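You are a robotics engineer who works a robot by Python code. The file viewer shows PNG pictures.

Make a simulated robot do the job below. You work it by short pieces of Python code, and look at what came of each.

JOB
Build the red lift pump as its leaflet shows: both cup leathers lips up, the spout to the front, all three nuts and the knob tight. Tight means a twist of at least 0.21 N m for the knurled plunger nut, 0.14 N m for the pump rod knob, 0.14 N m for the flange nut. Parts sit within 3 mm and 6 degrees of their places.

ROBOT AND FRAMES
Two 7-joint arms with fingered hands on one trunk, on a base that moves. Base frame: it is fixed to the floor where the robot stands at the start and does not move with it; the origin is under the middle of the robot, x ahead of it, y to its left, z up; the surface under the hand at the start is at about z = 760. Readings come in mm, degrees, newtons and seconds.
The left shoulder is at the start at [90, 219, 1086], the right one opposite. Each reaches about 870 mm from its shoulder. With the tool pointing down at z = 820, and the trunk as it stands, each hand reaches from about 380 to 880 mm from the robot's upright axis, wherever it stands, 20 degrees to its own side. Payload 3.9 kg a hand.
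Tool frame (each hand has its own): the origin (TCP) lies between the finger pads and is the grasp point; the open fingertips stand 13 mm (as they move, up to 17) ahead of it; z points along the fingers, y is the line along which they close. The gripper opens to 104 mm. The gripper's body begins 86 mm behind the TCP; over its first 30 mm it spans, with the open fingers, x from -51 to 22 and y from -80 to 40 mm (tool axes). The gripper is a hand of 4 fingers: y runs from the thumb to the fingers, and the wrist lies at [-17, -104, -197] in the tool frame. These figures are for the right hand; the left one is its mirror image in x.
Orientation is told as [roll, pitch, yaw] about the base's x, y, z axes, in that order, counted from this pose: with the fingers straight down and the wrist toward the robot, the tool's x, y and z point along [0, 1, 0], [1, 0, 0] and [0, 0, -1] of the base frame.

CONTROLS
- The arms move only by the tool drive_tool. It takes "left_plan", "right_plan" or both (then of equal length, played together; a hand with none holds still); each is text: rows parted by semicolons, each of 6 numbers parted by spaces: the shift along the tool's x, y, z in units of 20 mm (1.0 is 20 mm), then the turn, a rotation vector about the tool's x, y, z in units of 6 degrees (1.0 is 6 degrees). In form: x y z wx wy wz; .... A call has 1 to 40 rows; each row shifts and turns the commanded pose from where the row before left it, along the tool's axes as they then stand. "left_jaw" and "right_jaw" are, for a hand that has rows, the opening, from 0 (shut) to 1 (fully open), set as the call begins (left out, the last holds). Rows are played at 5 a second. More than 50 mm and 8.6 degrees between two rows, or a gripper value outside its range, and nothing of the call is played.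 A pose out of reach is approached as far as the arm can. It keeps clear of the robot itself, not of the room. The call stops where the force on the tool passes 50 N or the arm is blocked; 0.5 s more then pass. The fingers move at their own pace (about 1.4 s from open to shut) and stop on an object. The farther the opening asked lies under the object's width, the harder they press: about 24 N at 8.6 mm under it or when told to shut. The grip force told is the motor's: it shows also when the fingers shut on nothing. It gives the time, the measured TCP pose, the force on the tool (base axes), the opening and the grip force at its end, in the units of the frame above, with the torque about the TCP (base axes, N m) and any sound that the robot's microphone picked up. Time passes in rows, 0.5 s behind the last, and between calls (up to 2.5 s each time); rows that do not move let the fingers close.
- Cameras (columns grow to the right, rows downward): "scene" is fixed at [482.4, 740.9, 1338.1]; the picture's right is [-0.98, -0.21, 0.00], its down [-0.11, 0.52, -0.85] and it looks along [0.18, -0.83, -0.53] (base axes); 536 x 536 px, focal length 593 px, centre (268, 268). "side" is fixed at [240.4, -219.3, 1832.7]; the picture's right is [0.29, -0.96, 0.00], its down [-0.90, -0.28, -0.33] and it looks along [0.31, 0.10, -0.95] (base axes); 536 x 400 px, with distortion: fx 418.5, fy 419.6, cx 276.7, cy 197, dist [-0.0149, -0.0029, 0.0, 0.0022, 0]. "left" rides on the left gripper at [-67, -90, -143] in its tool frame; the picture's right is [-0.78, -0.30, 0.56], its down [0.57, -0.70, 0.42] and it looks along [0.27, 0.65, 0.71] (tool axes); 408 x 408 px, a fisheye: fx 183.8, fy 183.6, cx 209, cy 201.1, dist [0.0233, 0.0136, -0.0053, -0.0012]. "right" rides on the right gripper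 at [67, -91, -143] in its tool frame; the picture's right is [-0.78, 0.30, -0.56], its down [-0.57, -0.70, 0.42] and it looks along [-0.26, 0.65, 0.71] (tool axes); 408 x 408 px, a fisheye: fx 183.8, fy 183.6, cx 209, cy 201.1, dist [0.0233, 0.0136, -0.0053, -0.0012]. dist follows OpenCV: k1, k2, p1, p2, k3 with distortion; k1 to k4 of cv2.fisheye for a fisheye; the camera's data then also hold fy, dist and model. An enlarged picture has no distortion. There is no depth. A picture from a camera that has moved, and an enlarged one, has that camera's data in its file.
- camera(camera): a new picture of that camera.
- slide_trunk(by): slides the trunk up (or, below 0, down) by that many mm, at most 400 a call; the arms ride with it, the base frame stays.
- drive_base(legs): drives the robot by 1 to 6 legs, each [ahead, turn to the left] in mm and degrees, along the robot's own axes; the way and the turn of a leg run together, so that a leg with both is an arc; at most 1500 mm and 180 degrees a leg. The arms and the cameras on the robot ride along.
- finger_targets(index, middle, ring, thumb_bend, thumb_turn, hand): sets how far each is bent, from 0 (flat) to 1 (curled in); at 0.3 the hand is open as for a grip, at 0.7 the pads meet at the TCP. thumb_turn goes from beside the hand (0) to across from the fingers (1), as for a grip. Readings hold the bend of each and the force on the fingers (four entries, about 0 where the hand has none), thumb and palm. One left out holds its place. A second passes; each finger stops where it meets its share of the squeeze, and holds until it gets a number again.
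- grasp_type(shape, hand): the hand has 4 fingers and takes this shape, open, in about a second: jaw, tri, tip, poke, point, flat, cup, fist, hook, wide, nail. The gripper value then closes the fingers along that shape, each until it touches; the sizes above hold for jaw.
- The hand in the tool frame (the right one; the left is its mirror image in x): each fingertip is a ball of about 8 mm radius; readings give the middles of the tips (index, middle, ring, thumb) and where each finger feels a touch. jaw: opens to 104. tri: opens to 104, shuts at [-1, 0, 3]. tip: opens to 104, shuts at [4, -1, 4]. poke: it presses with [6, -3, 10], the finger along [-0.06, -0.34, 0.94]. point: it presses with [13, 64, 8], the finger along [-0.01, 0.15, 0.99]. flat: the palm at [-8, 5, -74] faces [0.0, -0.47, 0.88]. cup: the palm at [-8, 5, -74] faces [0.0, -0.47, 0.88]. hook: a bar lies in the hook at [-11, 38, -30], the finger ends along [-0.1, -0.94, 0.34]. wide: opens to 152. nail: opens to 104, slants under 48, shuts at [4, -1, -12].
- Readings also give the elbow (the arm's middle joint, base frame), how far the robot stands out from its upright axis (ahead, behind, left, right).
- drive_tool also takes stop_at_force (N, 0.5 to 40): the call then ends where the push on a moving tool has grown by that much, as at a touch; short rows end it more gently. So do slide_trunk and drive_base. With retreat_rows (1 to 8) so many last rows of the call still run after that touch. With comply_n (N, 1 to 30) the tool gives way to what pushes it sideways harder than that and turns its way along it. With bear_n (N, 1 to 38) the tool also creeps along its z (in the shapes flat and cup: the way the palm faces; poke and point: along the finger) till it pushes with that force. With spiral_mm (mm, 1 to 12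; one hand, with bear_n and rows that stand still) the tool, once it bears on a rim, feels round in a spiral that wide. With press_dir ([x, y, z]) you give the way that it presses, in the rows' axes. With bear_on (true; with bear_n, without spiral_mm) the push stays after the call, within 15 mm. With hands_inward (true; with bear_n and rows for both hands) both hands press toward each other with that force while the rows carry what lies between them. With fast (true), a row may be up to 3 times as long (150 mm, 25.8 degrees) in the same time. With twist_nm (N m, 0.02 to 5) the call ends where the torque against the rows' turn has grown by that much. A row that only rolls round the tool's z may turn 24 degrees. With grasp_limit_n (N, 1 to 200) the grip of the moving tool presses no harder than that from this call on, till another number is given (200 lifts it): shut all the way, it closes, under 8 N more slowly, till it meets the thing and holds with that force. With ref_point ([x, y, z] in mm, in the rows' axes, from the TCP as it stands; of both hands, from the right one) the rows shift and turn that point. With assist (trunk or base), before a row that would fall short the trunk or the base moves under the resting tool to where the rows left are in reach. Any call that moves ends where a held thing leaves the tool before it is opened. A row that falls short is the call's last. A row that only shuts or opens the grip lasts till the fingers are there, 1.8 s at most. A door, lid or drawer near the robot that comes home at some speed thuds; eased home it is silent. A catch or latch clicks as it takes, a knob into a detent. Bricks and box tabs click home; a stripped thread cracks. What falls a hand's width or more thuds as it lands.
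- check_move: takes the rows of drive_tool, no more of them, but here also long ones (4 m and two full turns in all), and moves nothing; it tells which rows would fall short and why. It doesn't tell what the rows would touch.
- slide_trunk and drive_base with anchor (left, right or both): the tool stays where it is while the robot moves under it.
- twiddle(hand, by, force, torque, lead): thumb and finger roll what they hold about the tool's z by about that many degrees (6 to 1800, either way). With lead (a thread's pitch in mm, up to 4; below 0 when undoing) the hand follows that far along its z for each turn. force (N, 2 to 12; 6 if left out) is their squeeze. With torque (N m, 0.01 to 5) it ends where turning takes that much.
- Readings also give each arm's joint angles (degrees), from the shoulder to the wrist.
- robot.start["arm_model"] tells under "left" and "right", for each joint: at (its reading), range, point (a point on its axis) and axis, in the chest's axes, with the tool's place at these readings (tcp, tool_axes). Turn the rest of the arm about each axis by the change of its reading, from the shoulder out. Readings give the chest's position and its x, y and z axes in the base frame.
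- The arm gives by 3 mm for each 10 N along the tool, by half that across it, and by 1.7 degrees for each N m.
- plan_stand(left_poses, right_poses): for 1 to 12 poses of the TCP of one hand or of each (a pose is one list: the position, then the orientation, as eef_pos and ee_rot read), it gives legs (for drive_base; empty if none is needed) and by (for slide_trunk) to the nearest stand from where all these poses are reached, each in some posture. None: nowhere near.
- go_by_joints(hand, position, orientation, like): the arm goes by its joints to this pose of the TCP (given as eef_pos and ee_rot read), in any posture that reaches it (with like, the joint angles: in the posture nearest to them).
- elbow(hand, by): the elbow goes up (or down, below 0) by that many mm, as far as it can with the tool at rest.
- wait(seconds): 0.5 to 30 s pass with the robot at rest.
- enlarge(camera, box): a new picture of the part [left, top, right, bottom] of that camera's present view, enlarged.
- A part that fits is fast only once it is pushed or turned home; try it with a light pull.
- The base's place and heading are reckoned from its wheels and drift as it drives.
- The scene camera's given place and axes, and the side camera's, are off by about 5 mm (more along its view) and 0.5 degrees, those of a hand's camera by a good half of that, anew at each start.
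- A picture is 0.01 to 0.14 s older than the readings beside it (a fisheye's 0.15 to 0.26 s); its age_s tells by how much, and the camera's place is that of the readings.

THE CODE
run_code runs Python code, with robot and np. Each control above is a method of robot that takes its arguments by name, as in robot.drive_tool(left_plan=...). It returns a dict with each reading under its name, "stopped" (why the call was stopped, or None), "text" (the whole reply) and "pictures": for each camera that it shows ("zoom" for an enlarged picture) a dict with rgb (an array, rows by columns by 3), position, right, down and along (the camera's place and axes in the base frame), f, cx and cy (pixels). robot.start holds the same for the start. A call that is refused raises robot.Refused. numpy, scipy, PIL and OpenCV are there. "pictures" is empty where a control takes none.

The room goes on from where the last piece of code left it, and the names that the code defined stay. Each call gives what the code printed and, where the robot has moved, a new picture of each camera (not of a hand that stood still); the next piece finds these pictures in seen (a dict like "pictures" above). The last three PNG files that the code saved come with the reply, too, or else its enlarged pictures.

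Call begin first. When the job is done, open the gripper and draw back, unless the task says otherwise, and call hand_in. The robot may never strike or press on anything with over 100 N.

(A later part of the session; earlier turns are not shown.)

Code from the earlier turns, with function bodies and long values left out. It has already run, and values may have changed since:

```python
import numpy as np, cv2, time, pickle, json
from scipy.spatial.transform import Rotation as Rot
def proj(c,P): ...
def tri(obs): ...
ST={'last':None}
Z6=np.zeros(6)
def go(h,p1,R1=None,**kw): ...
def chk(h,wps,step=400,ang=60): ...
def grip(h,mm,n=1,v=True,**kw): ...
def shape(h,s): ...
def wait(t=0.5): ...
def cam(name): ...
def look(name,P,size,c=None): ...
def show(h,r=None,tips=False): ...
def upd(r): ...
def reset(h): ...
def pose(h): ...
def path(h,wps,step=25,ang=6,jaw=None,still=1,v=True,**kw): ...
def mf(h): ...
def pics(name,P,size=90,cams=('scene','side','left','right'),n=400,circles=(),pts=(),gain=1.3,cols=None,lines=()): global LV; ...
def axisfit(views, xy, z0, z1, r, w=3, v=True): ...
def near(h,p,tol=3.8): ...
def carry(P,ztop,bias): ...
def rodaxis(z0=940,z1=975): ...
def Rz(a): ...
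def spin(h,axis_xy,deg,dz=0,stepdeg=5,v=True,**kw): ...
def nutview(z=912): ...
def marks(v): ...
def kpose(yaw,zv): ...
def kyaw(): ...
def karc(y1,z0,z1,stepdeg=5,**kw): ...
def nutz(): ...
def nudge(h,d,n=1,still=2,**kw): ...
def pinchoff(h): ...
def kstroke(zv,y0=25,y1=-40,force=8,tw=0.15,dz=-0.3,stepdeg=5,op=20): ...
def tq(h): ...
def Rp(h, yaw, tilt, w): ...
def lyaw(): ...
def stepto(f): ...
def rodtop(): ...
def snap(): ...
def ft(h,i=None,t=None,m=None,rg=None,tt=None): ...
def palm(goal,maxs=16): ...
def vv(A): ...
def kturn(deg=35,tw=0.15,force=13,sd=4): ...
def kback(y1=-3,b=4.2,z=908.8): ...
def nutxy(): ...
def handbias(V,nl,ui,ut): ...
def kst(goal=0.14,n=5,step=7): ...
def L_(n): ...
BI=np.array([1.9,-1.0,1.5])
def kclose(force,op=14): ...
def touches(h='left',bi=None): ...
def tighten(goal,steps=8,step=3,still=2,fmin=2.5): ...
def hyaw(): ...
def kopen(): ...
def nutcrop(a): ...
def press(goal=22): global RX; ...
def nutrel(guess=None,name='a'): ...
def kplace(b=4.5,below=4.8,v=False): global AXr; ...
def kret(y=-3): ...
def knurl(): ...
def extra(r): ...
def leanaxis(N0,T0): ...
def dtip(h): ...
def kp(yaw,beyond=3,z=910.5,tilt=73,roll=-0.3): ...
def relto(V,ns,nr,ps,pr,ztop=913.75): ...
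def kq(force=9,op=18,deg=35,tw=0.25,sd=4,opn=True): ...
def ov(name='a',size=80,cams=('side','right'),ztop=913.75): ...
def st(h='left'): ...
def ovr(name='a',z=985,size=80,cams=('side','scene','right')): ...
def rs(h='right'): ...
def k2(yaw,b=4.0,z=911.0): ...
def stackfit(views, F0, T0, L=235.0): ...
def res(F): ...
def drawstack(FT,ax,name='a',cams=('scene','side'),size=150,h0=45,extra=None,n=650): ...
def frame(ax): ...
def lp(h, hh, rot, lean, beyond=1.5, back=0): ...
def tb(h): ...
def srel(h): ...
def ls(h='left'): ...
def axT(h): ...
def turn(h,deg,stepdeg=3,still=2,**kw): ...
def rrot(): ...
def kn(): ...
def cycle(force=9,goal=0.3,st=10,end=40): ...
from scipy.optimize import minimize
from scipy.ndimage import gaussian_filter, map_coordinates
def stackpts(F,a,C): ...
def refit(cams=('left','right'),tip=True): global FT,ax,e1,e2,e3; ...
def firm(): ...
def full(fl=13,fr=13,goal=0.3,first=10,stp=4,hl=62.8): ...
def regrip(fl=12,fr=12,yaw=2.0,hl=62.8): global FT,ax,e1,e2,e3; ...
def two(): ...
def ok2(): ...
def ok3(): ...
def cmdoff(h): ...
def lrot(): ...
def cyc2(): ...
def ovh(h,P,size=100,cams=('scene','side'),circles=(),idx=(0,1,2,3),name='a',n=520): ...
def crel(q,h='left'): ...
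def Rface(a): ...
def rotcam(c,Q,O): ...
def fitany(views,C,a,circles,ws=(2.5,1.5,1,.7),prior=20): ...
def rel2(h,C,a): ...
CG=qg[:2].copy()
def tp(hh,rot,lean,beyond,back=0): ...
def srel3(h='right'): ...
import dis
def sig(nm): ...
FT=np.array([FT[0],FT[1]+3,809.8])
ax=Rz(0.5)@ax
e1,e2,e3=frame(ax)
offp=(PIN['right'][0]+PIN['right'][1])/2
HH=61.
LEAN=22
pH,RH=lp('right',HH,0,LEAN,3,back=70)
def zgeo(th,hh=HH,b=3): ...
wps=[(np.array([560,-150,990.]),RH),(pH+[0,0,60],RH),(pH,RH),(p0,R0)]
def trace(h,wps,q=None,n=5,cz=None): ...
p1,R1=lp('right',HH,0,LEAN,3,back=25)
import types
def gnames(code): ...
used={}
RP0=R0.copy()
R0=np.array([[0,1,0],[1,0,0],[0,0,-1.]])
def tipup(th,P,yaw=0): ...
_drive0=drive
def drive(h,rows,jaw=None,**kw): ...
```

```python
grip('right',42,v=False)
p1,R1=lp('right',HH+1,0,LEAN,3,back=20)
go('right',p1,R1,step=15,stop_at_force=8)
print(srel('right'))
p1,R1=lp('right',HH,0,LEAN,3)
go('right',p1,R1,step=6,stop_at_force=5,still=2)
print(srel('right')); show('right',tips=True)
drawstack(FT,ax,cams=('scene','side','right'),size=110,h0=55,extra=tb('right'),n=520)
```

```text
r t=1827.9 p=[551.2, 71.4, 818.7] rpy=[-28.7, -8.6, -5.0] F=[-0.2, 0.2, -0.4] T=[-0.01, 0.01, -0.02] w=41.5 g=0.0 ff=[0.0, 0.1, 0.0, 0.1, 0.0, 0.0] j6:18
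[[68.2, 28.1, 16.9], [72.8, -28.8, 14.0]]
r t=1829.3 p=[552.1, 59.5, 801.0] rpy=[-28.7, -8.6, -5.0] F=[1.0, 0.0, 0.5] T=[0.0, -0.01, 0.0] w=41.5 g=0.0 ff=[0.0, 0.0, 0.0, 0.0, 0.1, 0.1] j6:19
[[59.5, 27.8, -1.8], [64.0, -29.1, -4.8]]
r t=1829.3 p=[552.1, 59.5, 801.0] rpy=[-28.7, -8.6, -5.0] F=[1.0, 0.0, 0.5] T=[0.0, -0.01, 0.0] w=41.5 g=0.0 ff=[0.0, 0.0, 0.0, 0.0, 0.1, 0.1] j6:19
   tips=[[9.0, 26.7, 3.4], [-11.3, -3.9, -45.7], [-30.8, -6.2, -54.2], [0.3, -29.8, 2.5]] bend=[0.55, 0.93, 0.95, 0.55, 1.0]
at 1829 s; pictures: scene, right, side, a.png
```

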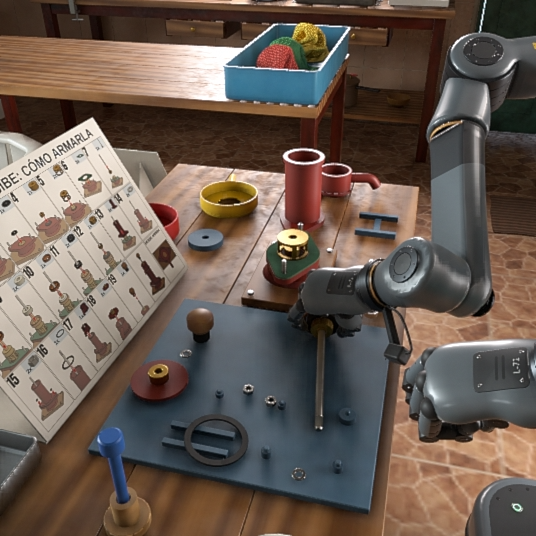

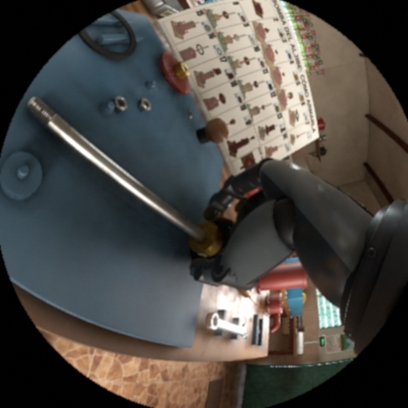

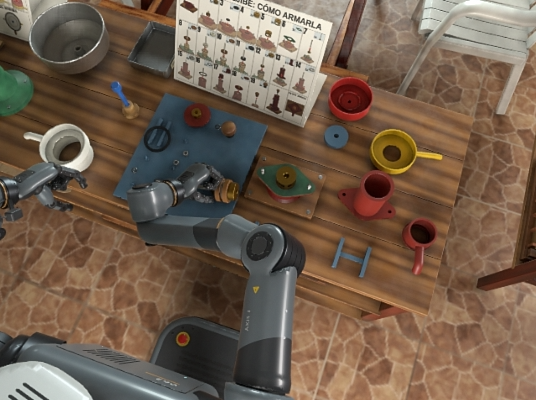

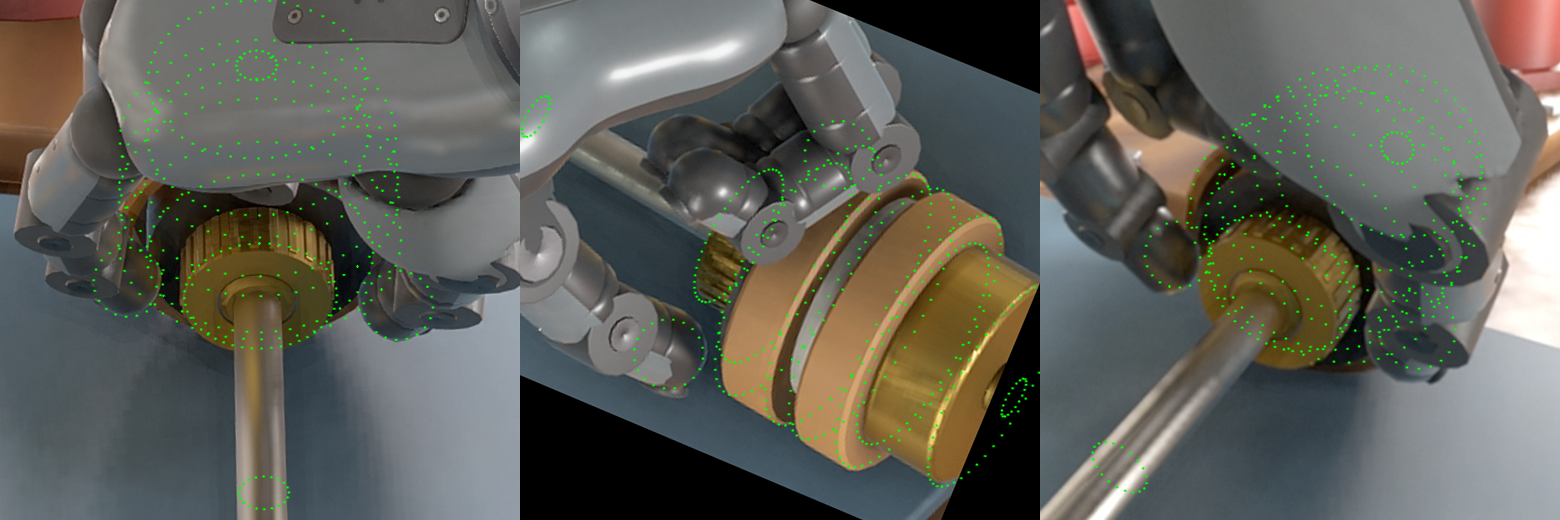

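```python
drawstack(FT,ax,cams=('side','left'),size=130,h0=30,extra=tb('right'),n=700)
```

```text
at 1829 s; pictures: a.png
```

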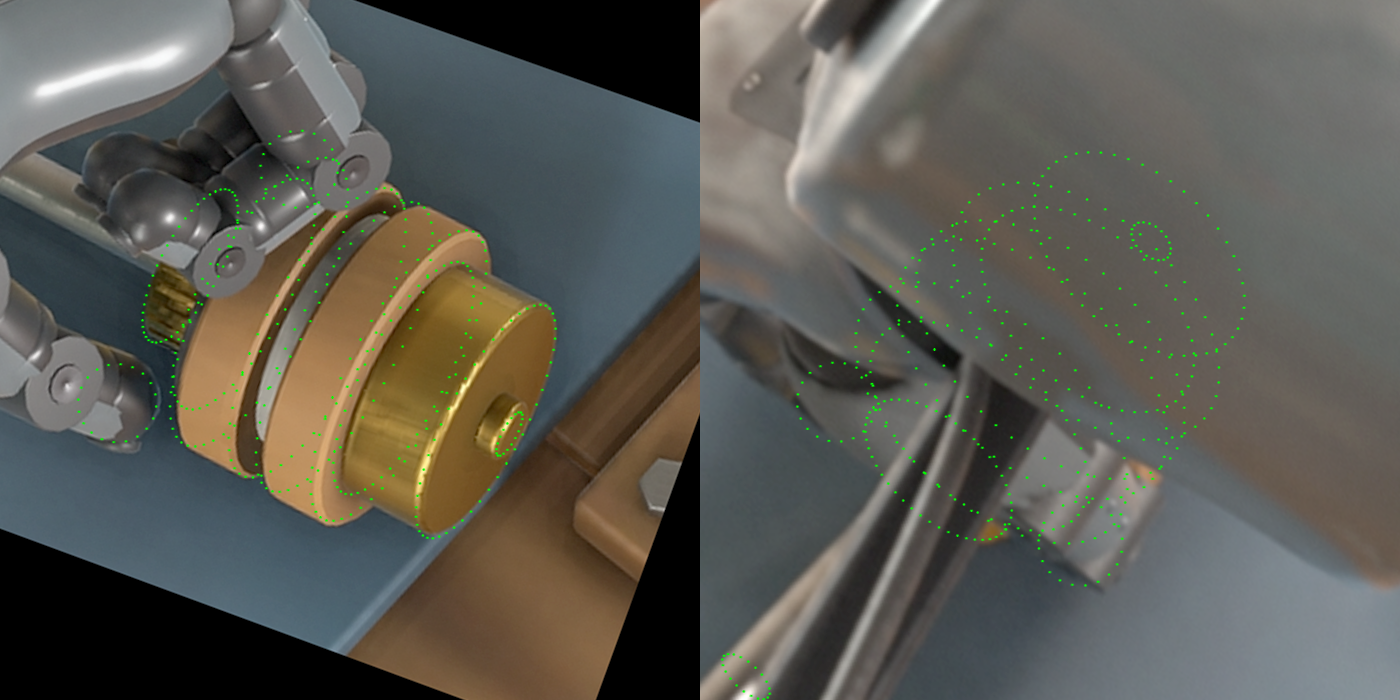

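```python
grip('right',14,n=2,grasp_limit_n=13)
print(srel('right')); wait(0.8); show('right',tips=True); print(srel('right'), ST['last'].get('right_touch'), mf('right'))
drawstack(FT,ax,cams=('scene','side','right'),size=130,h0=45,extra=tb('right'),n=520)
```

```text
r t=1830.8 p=[551.9, 59.8, 801.1] rpy=[-28.7, -8.6, -5.0] F=[-0.8, 0.7, 0.5] T=[-0.02, 0.01, 0.03] w=23.4 g=13.4 ff=[10.2, 0.0, 0.1, 0.1, 10.0, 0.0] j6:19
   tips=[[7.7, 15.6, 2.8], [-10.4, -3.2, -54.0], [-29.7, -7.1, -61.3], [-1.0, -17.0, 2.4]] bend=[0.64, 0.98, 1.0, 0.61, 1.0]
[[60.9, 16.7, -2.2], [60.2, -17.0, -2.6]]
r t=1831.6 p=[552.0, 59.5, 800.9] rpy=[-28.7, -8.6, -5.0] F=[0.1, -0.1, -0.1] T=[0.01, -0.05, 0.02] w=20.9 g=12.3 ff=[10.9, 0.0, 0.0, 0.1, 10.9, 0.1] j6:19
   tips=[[8.1, 15.4, 4.5], [-11.1, -1.9, -57.8], [-30.1, -4.1, -64.3], [-2.6, -17.4, 2.6]] bend=[0.65, 1.0, 1.0, 0.62, 1.0]
[[60.7, 16.7, -3.9], [58.7, -17.8, -2.3]] [[7.6, 13.6, 3.0], None, None, [-1.0, -14.4, 2.4]] [0.01, -0.18, 0.54]
at 1832 s; pictures: scene, right, side, a.png
```

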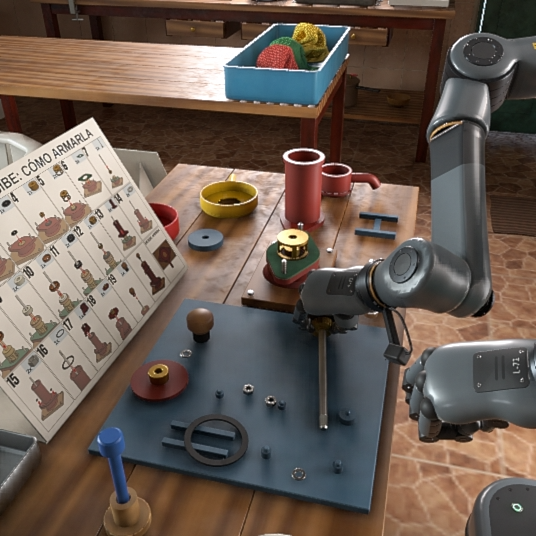

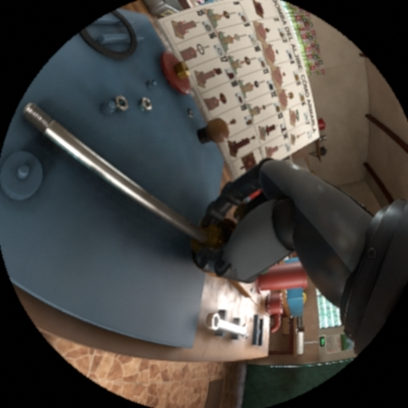

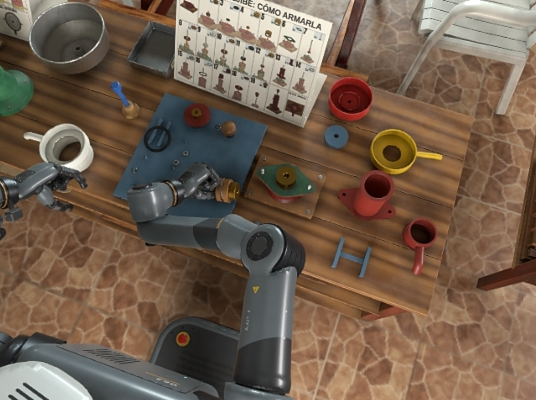

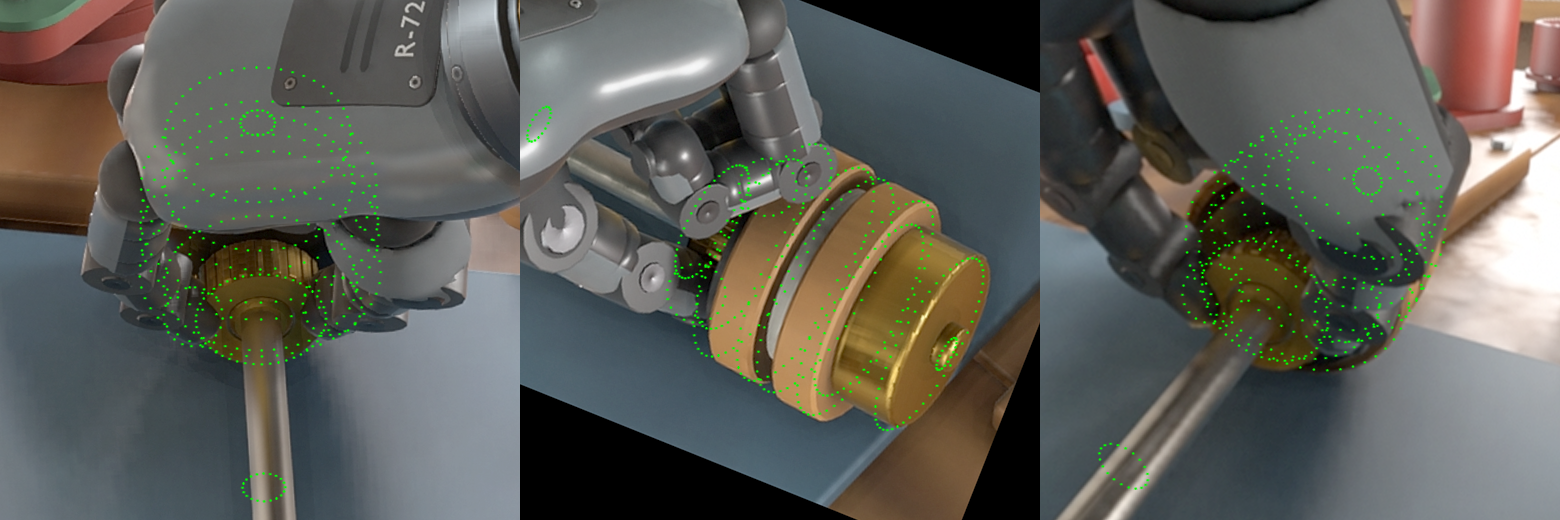

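```python
print(cmdoff('right'))
pc,Rc=pose('right'); RP0=Rc.copy(); Pp=pc+Rc@offp; print(Pp)
def Pth(th,lift=3,dy=0): return Pp+np.array([0,dy,zgeo(th)-zgeo(-8)+lift])
w_=[tipup(th,Pth(th,lift=min(3,(th+8)*.5),dy=(th+8)*.15))[:2] for th in np.arange(-5,26,3.)]
path('right',w_,step=8,ang=4,still=2)
show('right',tips=True); print(ST['last'].get('right_touch'), mf('right'))
def stackpred(th,yaw=0):
    p,R=pose('right'); Q=R@RP0.T; a=Q@e1; c=p+R@offp+BI; return c-a*60+Q@e3*3,a
F_,a_=stackpred(25); drawstack(F_,a_,cams=('scene','side','right'),size=200,h0=60,extra=tb('right'),n=520)
```

```text
[-0.4  1.   1.2]
[551.94  62.05 796.71]
r t=1834.6 p=[552.9, 61.5, 821.7] rpy=[3.2, -1.2, -7.7] F=[-0.3, 0.6, -4.2] T=[-0.05, -0.03, 0.0] w=18.6 g=12.4 ff=[11.0, 0.0, 0.0, 0.0, 10.8, 0.1] j4:37
r t=1834.6 p=[552.9, 61.5, 821.7] rpy=[3.2, -1.2, -7.7] F=[-0.3, 0.6, -4.2] T=[-0.05, -0.03, 0.0] w=18.6 g=12.4 ff=[11.0, 0.0, 0.0, 0.0, 10.8, 0.1] j4:37
   tips=[[8.5, 15.8, 3.7], [-11.1, -1.9, -57.8], [-30.0, -3.8, -64.3], [-1.2, -17.2, 3.2]] bend=[0.64, 1.0, 1.0, 0.63, 1.0]
[[8.0, 13.7, 4.4], None, None, [-1.3, -14.3, 3.0]] [0.12, -0.42, -4.82]
at 1835 s; pictures: scene, right, side, a.png
```

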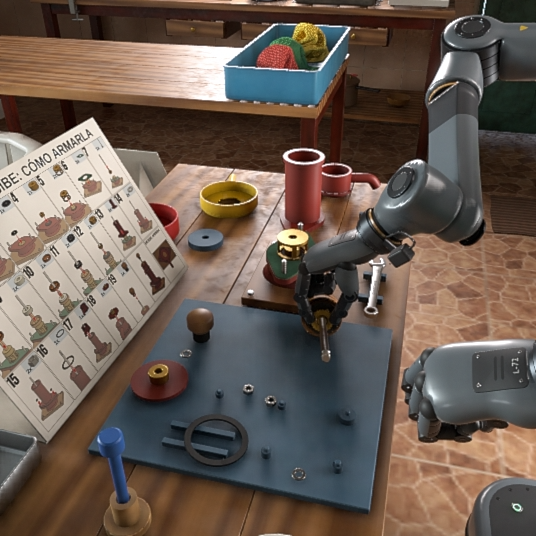

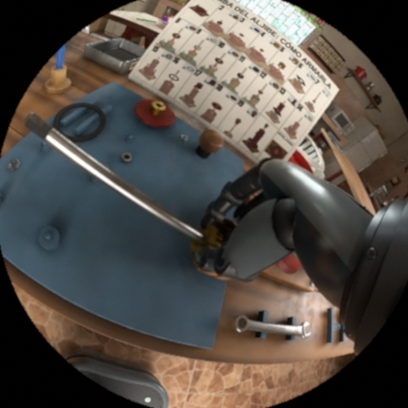

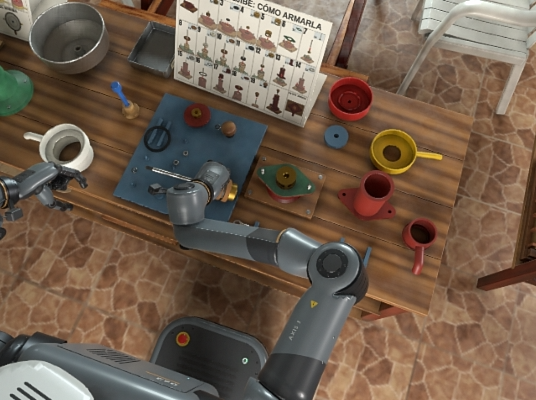

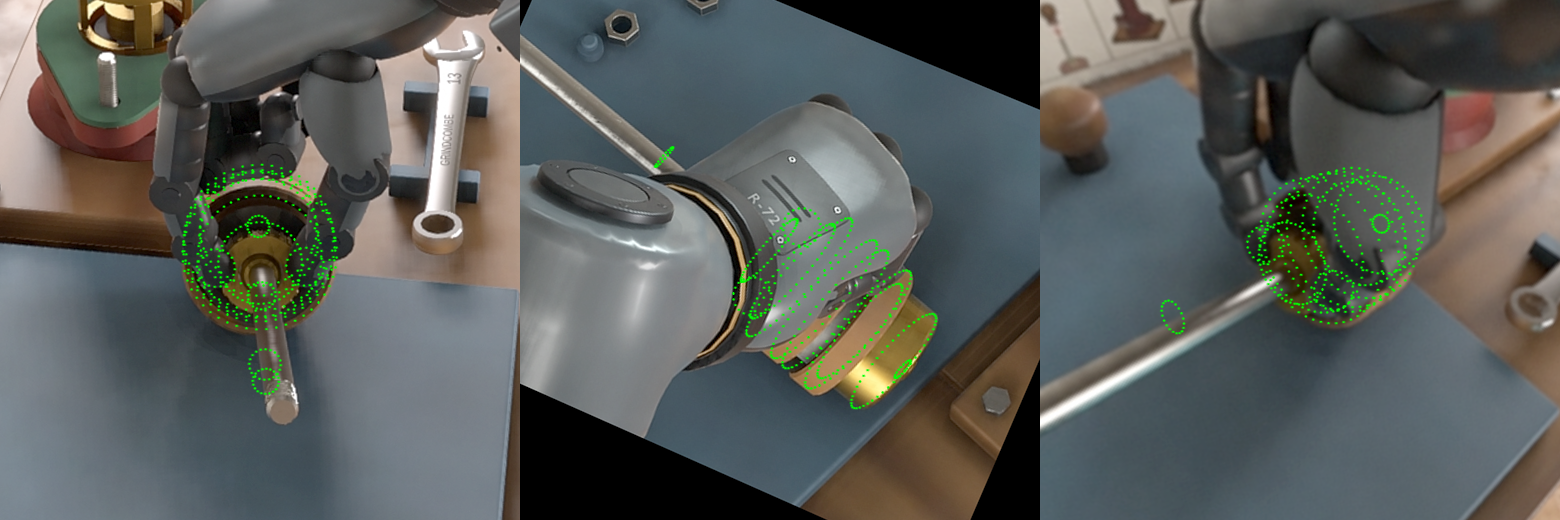

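```python
w_=[tipup(th,Pth(th,lift=3+(th-25)*.15,dy=(th+8)*.15))[:2] for th in np.arange(28,56,3.)]
path('right',w_,step=8,ang=4,still=2)
show('right',tips=True); print(ST['last'].get('right_touch'), mf('right'))
F_,a_=stackpred(25); drawstack(F_,a_,cams=('scene','side','right'),size=260,h0=100,extra=tb('right'),n=520)
```

```text
r t=1837.5 p=[552.8, 65.6, 843.2] rpy=[32.5, 6.2, -6.5] F=[-0.1, 0.0, -5.4] T=[-0.02, -0.02, -0.02] w=16.6 g=10.0 ff=[10.8, 0.0, 0.0, 0.0, 10.8, 0.1] j4:30
r t=1837.5 p=[552.8, 65.6, 843.2] rpy=[32.5, 6.2, -6.5] F=[-0.1, 0.0, -5.4] T=[-0.02, -0.02, -0.02] w=16.6 g=10.0 ff=[10.8, 0.0, 0.0, 0.0, 10.8, 0.1] j4:30
   tips=[[8.5, 15.8, 3.7], [-11.1, -1.9, -57.8], [-30.0, -3.8, -64.3], [-1.8, -16.5, 3.0]] bend=[0.63, 1.0, 1.0, 0.63, 1.0]
[[8.7, 14.3, 4.2], None, None, [-2.5, -13.5, 2.5]] [-0.15, 0.04, -6.32]
at 1839 s; pictures: scene, right, side, a.png
```

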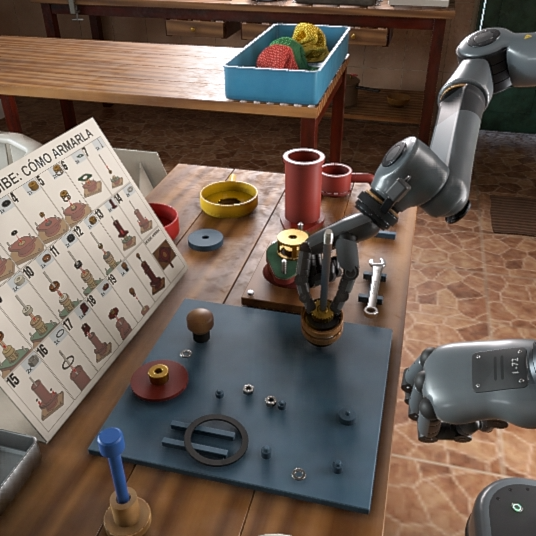

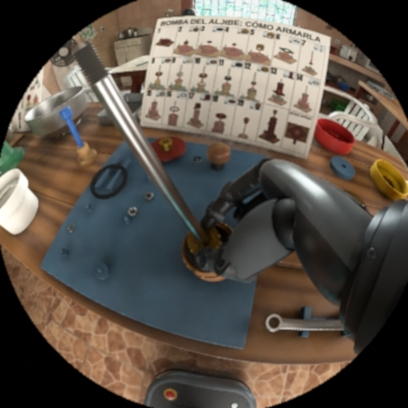

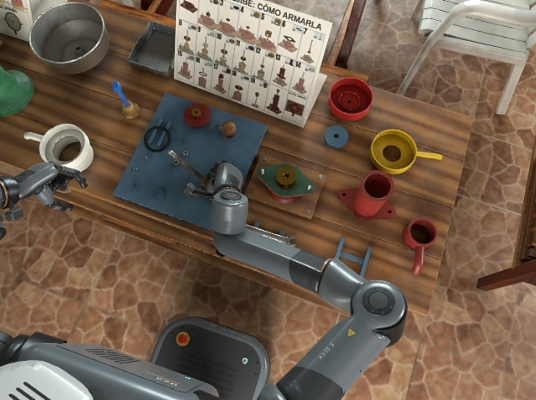

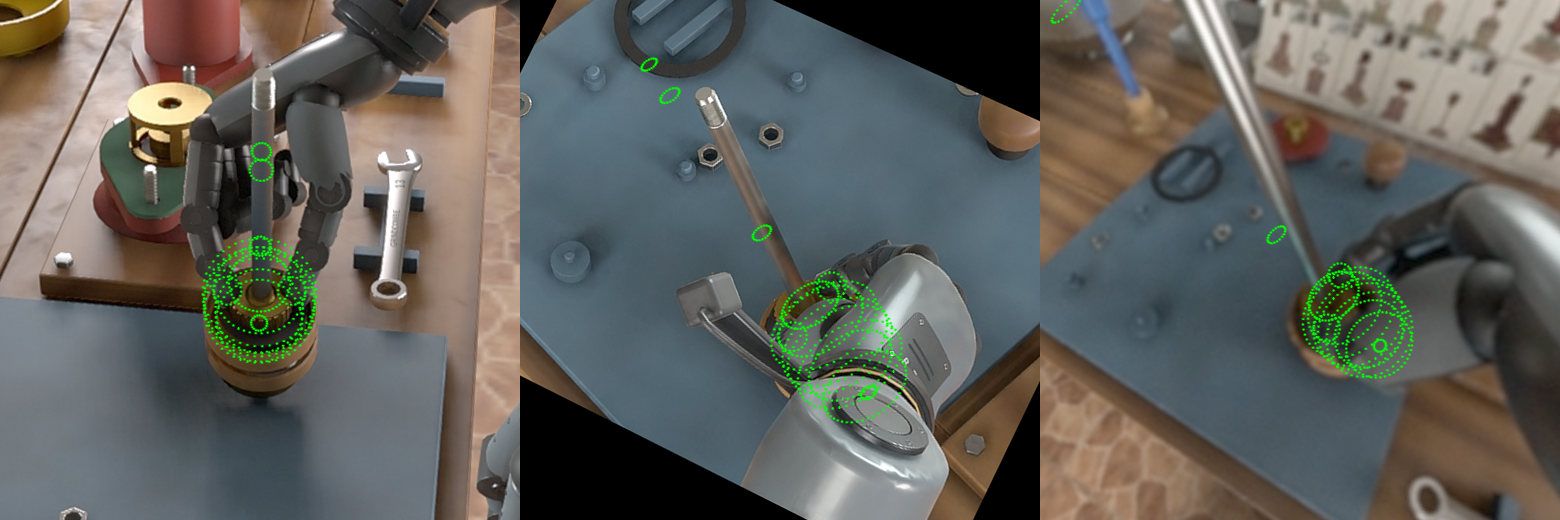

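```python
Pn=Pth(55,lift=7.5,dy=9.5)
w_=[tipup(55+15*s,Pn+[0,0,85*s])[:2] for s in (.25,.5,.75,1)]
P1=Pn+[0,0,85]; P2=np.r_[CG[0]-BI[0],CG[1]-BI[1]+0,P1[2]]
for s in (0.15,.4,.7,.9,1): w_.append(tipup(70,P1+(P2-P1)*s,yaw=-20*s)[:2])
print(P1,P2)
path('right',w_,step=14,ang=4,still=2)
show('right',tips=True); print(ST['last'].get('right_touch'), mf('right'))
p_,R_=pose('right'); c_=p_+R_@offp+BI
F_=c_-[0,0,60]; a_=np.array([0,0.001,1.])
drawstack(F_,a_,cams=('scene','side','right','left'),size=280,h0=100,extra=tb('right'),n=480)
```

```text
[551.94  71.55 926.16] [ 626.86 -110.96  926.16]
r t=1844.0 p=[625.3, -115.0, 925.7] rpy=[47.5, 9.4, -24.2] F=[0.1, 0.1, -4.9] T=[-0.05, 0.01, 0.01] w=17.9 g=10.5 ff=[9.9, 0.0, 0.0, 0.1, 9.8, 0.1] j4:25
r t=1844.0 p=[625.3, -115.0, 925.7] rpy=[47.5, 9.4, -24.2] F=[0.1, 0.1, -4.9] T=[-0.05, 0.01, 0.01] w=17.9 g=10.5 ff=[9.9, 0.0, 0.0, 0.1, 9.8, 0.1] j4:25
   tips=[[8.5, 15.8, 3.7], [-11.1, -1.9, -57.8], [-30.0, -3.8, -64.3], [-0.8, -18.8, 3.0]] bend=[0.64, 1.0, 1.0, 0.63, 1.0]
[[8.0, 14.8, 3.8], None, None, [0.2, -15.1, 3.2]] [0.17, -0.16, -5.66]
Traceback (most recent call last):
  File "code324", line 10, in <module>
    drawstack(F_,a_,cams=('scene','side','right','left'),size=280,h0=100,extra=tb('right'),n=480)
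    ~~~~~~~~~^^^^^^^^^^^^^^^^^^^^^^^^^^^^^^^^^^^^^^^^^^^^^^^^^^^^^^^^^^^^^^^^^^^^^^^^^^^^^^^^^^^^
  File "code238", line 21, in drawstack
    P=FT+ax*h0; v=virt(look(c,P,size*1.2),P,size,n,gain=1.4)
                       ~~~~^^^^^^^^^^^^^^
Refused: -9 is not a number from 0 to 408
at 1844 s; pictures: scene, right, side, 3867_zoom.png, 3869_zoom.png
```

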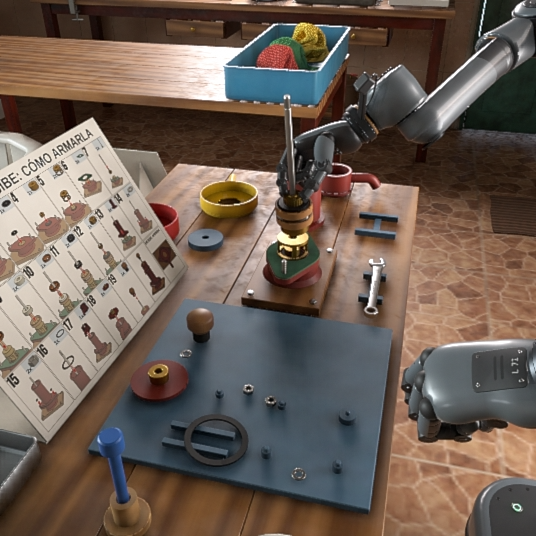

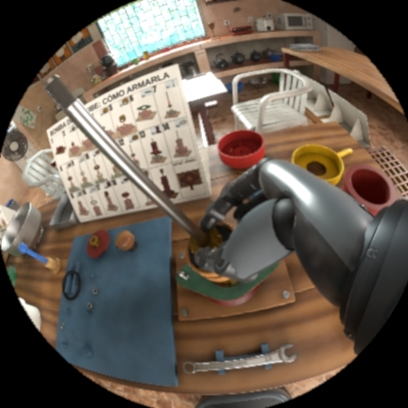

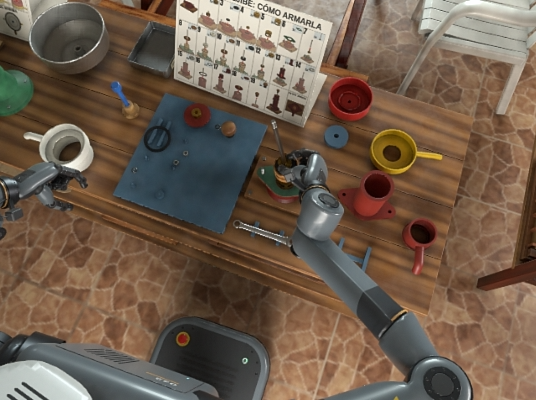

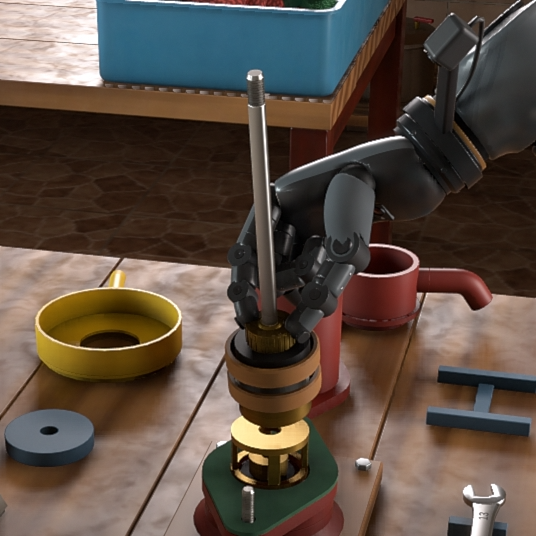

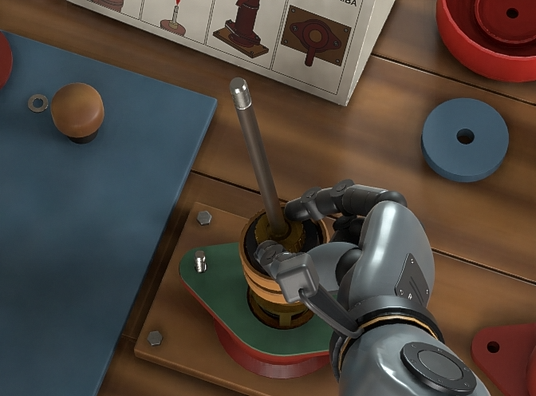

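```python
Tq=tri([(cam('scene'),(287,96)),(cam('side'),(274,121))]); print(Tq)
Tq=Tq[0]; aa=(Tq-c_)/np.linalg.norm(Tq-c_); F_=c_-aa*60
def fitstack(F,a,cams=('scene','side'),size=280):
    Vs=[]
    for c in cams:
        Vs.append(look(c,F+a*40,110)); 
    def mk(x):
        b=a+np.array([x[3],x[4],0])*np.pi/180; b/=np.linalg.norm(b); return F+a*40+x[:3]-b*40,b
    x=np.zeros(5)
    for sg,dl in ((1.6,1.5),(0.6,0.6)):
        Is=[]
        for v in Vs:
            pxmm=v['f']/np.linalg.norm(F-v['position']); Is.append(gaussian_filter(np.sqrt(v['rgb'].astype(float)),(sg*pxmm/1.5,sg*pxmm/1.5,0)))
        def cost(x):
            F1,b=mk(x); s=0
            for v,I in zip(Vs,Is):
                P,Nn=stackpts(F1,b,v['position']); u1=proj(v,P+Nn*dl)-.5; u2=proj(v,P-Nn*dl)-.5
                d=np.array([map_coordinates(I[...,k],u1[:,::-1].T,order=1)-map_coordinates(I[...,k],u2[:,::-1].T,order=1) for k in range(3)])
                s+=np.sqrt(np.linalg.norm(d,axis=0)).mean()
            return -s
        x=minimize(cost,x,method='Nelder-Mead',options=dict(initial_simplex=x+np.vstack([np.zeros(5),np.eye(5)*dl]),xatol=.05,fatol=1e-4)).x
    return mk(x)
print(F_,aa)
V1=pics('a',Tq,size=50,cams=('scene','side'),n=400,pts=[Tq])
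drawstack(F_,aa,name='b',cams=('scene','side'),size=130,h0=25,extra=lambda v:[(np.r_[CG[:2],848.2],6.5,np.array([0,0,1.]))],n=650)
```

```text
(array([ 635.31,  -92.26, 1093.26]), [0.21, 0.21])
[ 626.52 -118.46  868.13] [0.04 0.12 0.99]
at 1844 s; pictures: a.png, b.png
```

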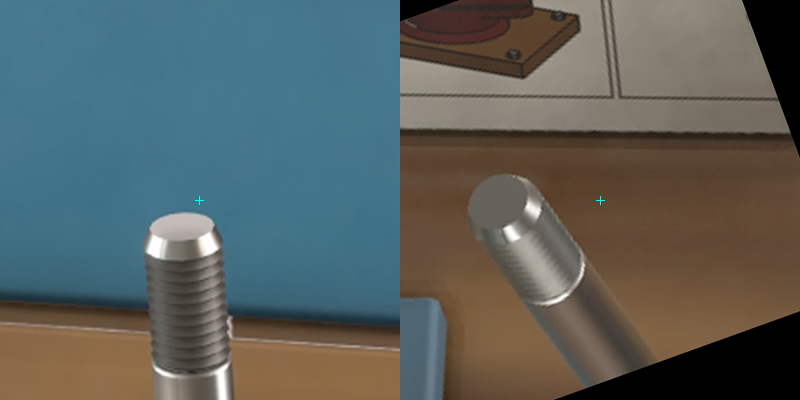

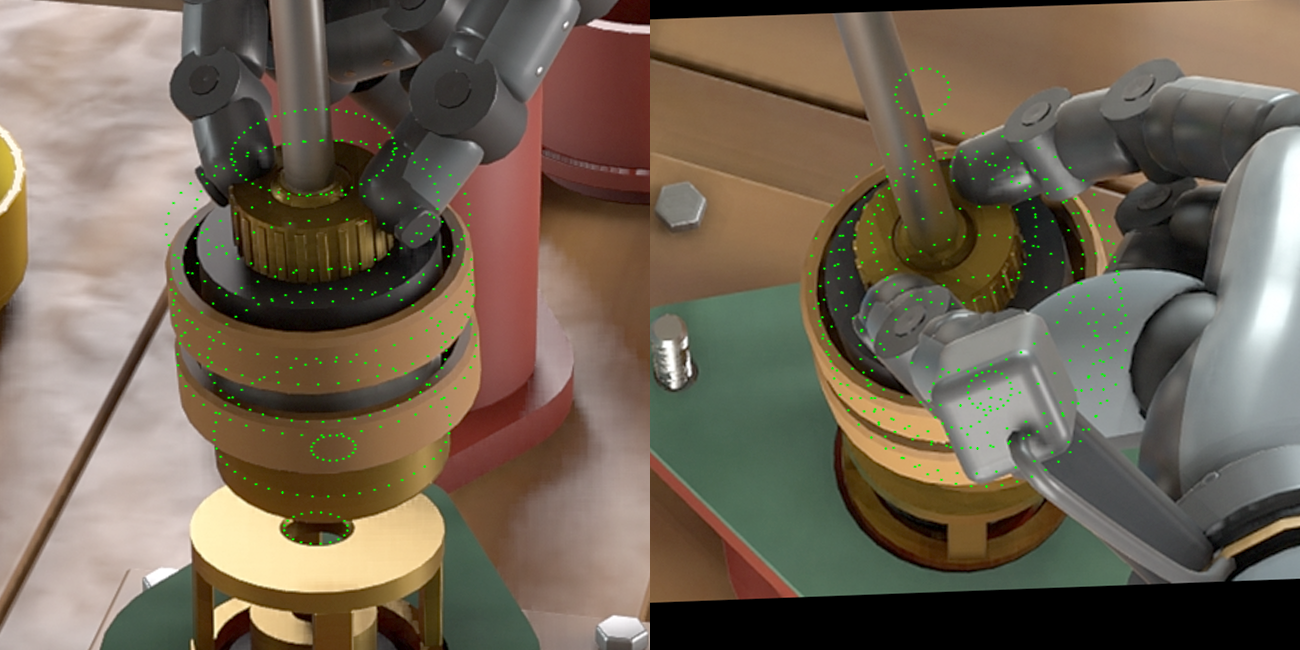

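```python
Tq,er=tri([(V1['vscene'],(183,226)),(V1['vside'],(98,205))]); print(Tq,er)
cn=c_+np.array([0,4,-5.]); aa=(Tq-cn)/np.linalg.norm(Tq-cn); F_=Tq-aa*234.5
F_,a2=fitstack(F_,aa); print(F_,a2); 
M_=F_+a2*38; aa=(Tq-M_)/np.linalg.norm(Tq-M_); print(np.linalg.norm(Tq-M_)+38); F_=M_-aa*38
print(F_,aa,'pin',F_-aa*5,'pinch rel',c_-F_)
drawstack(F_,aa,name='b',cams=('scene','side','right'),size=130,h0=25,extra=lambda v:[(np.r_[CG[:2],848.2],6.5,np.array([0,0,1.]))]+tb('right')(v),n=520)
```

```text
[ 635.3   -79.39 1093.71] [0.19, 0.19]
[ 625.03 -116.69  863.07] [0.06 0.15 0.99]
233.86614402013072
[ 625.69 -117.14  863.11] [0.04 0.16 0.99] pin [ 625.48 -117.95  858.18] pinch rel [ 3.16  5.61 64.58]
at 1844 s; pictures: b.png
```

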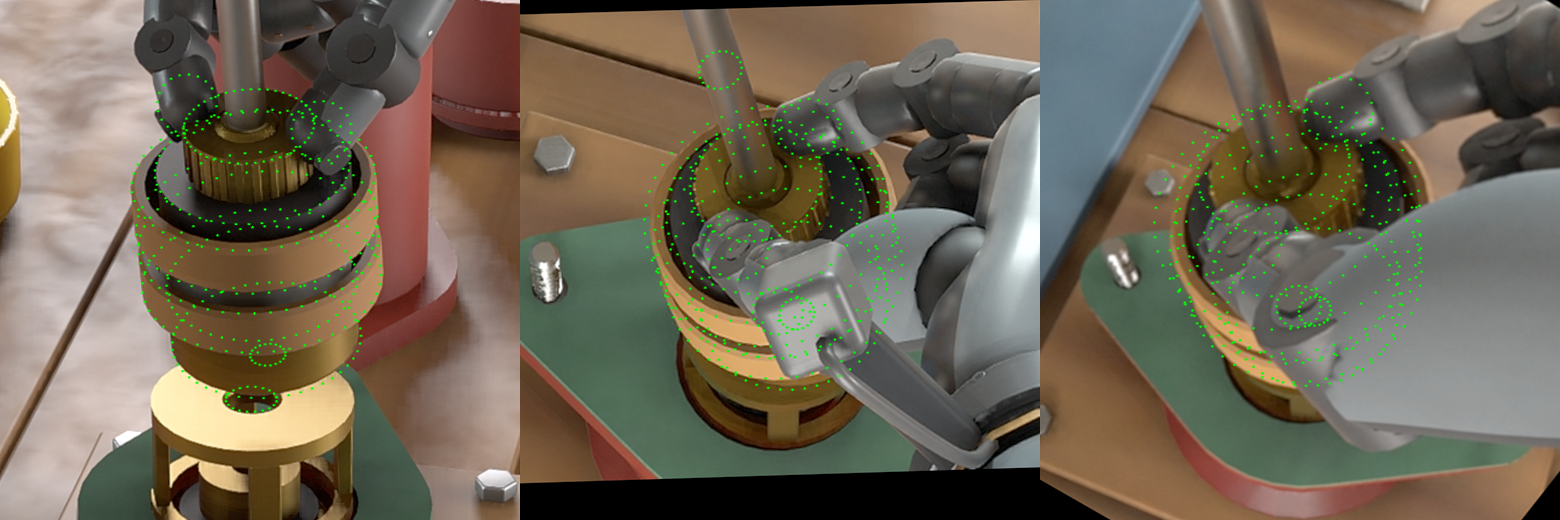

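```python
p_,R_=pose('right')
sh=np.r_[CG[0]+0.1-F_[0],CG[1]+0.4-F_[1],0]
pA=p_+sh+[0,0,-4]; pB=p_+sh+[0,0,-11.5]
path('right',[(pA,R_),(pB,R_)],step=4,still=2); print(mf('right'))
Fb=F_+sh+[0,0,-11]; hd=np.r_[aa[:2],0]; hd/=np.linalg.norm(hd); tl=np.arccos(aa[2]); kx=np.cross(hd,[0,0,1.])
edge=Fb+24*(hd*np.cos(tl)-np.array([0,0,1.])*np.sin(tl))-BI
w_=[]
for s in (.25,.5,.75,1):
    Q=Rot.from_rotvec(kx*tl*s).as_matrix(); w_.append((edge+Q@(pB-edge)+[0,0,-1.0*s],Q@R_))
print((Q@aa).round(3),w_[-1][0]-pB)
path('right',w_,step=4,ang=3,still=2); print(mf('right'),ST['last'].get('right_touch'))
show('right',tips=True)
F0=np.r_[CG[:2],848.2]; aZ=np.array([0,0.0005,1.])
drawstack(F0,aZ,name='b',cams=('scene','side'),size=130,h0=25,extra=tb('right'),n=600)
V1=pics('a',F0+aZ*234,size=60,cams=('scene','side'),n=400,pts=[F0+aZ*234])
```

```text
r t=1845.5 p=[628.0, -109.6, 914.5] rpy=[47.5, 9.4, -24.2] F=[0.0, -0.5, -4.1] T=[-0.03, -0.01, -0.01] w=17.9 g=10.6 ff=[9.9, 0.1, 0.1, 0.0, 10.2, 0.0] j4:26
[-0.19, -0.15, -4.63]
[-0. -0.  1.] [ -2.7  -10.6   -5.71]
r t=1846.8 p=[625.9, -119.6, 909.7] rpy=[57.1, 10.8, -22.5] F=[0.4, 1.1, -1.8] T=[-0.01, 0.02, -0.02] w=18.0 g=10.9 ff=[11.0, 0.1, 0.0, 0.0, 10.0, 0.0] j4:29
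[0.96, 0.26, -1.67] [[7.8, 14.3, 4.4], None, None, [-0.5, -14.4, 2.7]]
r t=1846.8 p=[625.9, -119.6, 909.7] rpy=[57.1, 10.8, -22.5] F=[0.4, 1.1, -1.8] T=[-0.01, 0.02, -0.02] w=18.0 g=10.9 ff=[11.0, 0.1, 0.0, 0.0, 10.0, 0.0] j4:29
   tips=[[8.5, 15.8, 3.7], [-11.1, -1.9, -57.8], [-30.0, -3.8, -64.3], [-2.2, -18.2, 3.1]] bend=[0.64, 1.0, 1.0, 0.63, 1.0]
at 1847 s; pictures: scene, right, side, b.png, a.png
```

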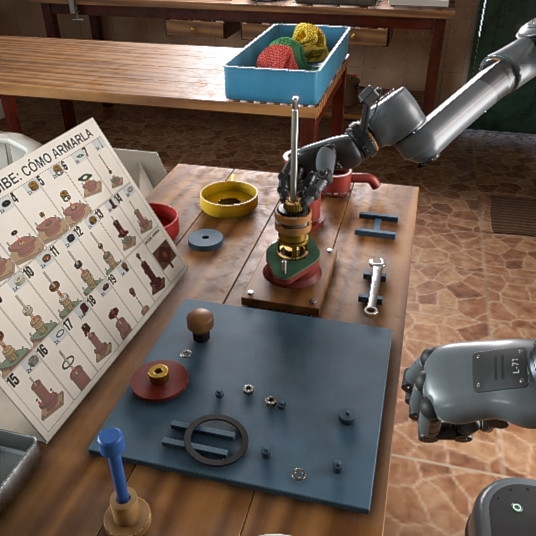

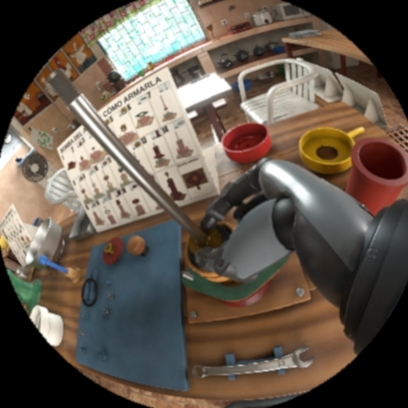

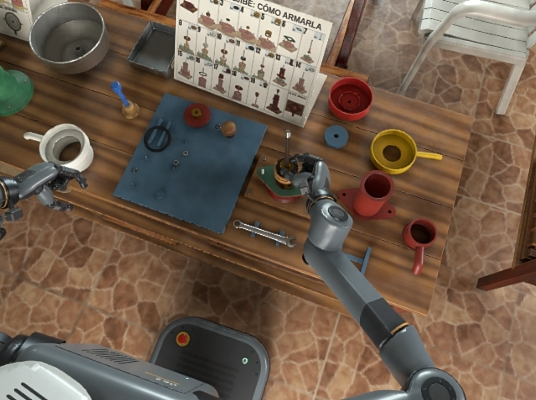

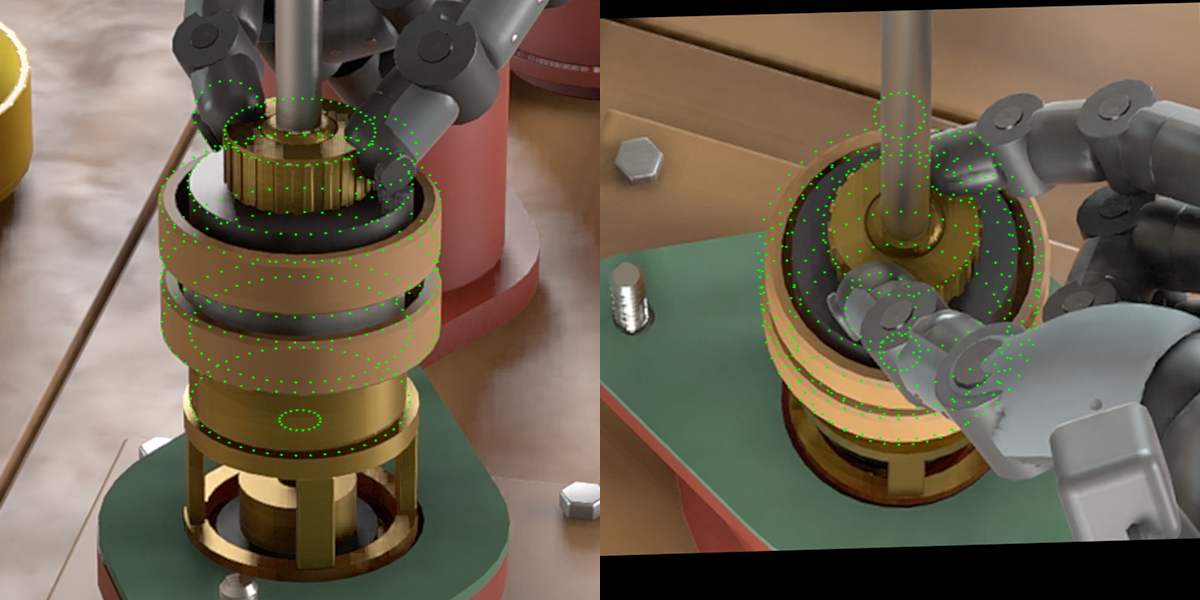

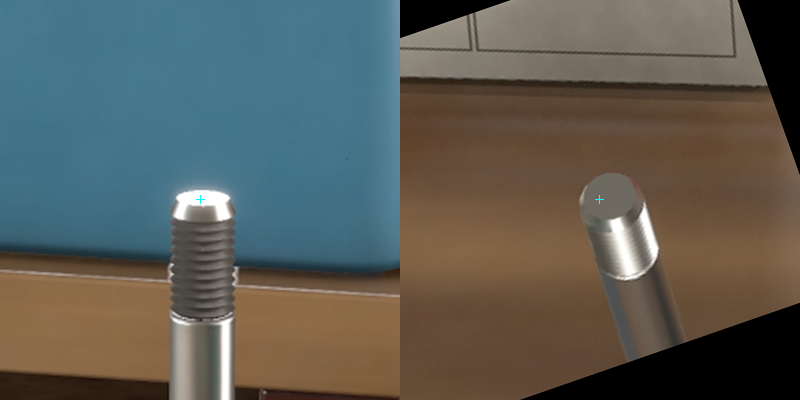

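```python
nudge('right',(0.3,0.2,-0.8),still=1); print(mf('right'))
grip('right',14,n=1,grasp_limit_n=4)
grip('right',46,n=2)
print(mf('right')); 
p_,R_=pose('right')
path('right',[(p_-R_[:,2]*30,R_),(p_-R_[:,2]*80,R_)],step=10,stop_at_force=4)
drawstack(F0,aZ,name='b',cams=('scene','side'),size=130,h0=25,n=600)
V1=pics('a',F0+aZ*234,size=60,cams=('scene','side'),n=400,pts=[F0+aZ*234])
```

```text
[0.96, 0.26, -1.67]
r t=1848.0 p=[626.2, -119.9, 909.3] rpy=[57.1, 10.8, -22.4] F=[0.1, -0.6, 0.1] T=[0.02, 0.0, 0.02] w=17.6 g=5.0 ff=[5.8, 0.0, 0.0, 0.1, 5.4, 0.0] j4:29
   tips=[[8.5, 15.8, 3.7], [-11.1, -1.9, -57.8], [-30.0, -3.8, -64.3], [-0.9, -18.2, 3.1]] bend=[0.63, 1.0, 1.0, 0.63, 1.0]
r t=1850.1 p=[626.4, -119.9, 909.4] rpy=[57.1, 10.8, -22.4] F=[0.0, 0.2, -0.2] T=[0.0, 0.01, -0.02] w=45.6 g=0.2 ff=[0.0, 0.1, 0.1, 0.0, 0.0, 0.1] j4:29
   tips=[[8.3, 29.5, 3.9], [-10.6, -4.1, -46.2], [-30.0, -6.8, -54.2], [-0.6, -31.9, 2.7]] bend=[0.53, 0.93, 0.95, 0.52, 1.0]
[-0.19, 0.0, -0.12]
r t=1853.9 p=[607.7, -184.7, 950.4] rpy=[57.1, 10.8, -22.4] F=[0.4, -0.3, -0.6] T=[-0.01, 0.02, 0.03] w=45.6 g=0.1 ff=[0.0, 0.0, 0.0, 0.0, 0.0, 0.1] j4:23
at 1854 s; pictures: scene, right, side, b.png, a.png
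```

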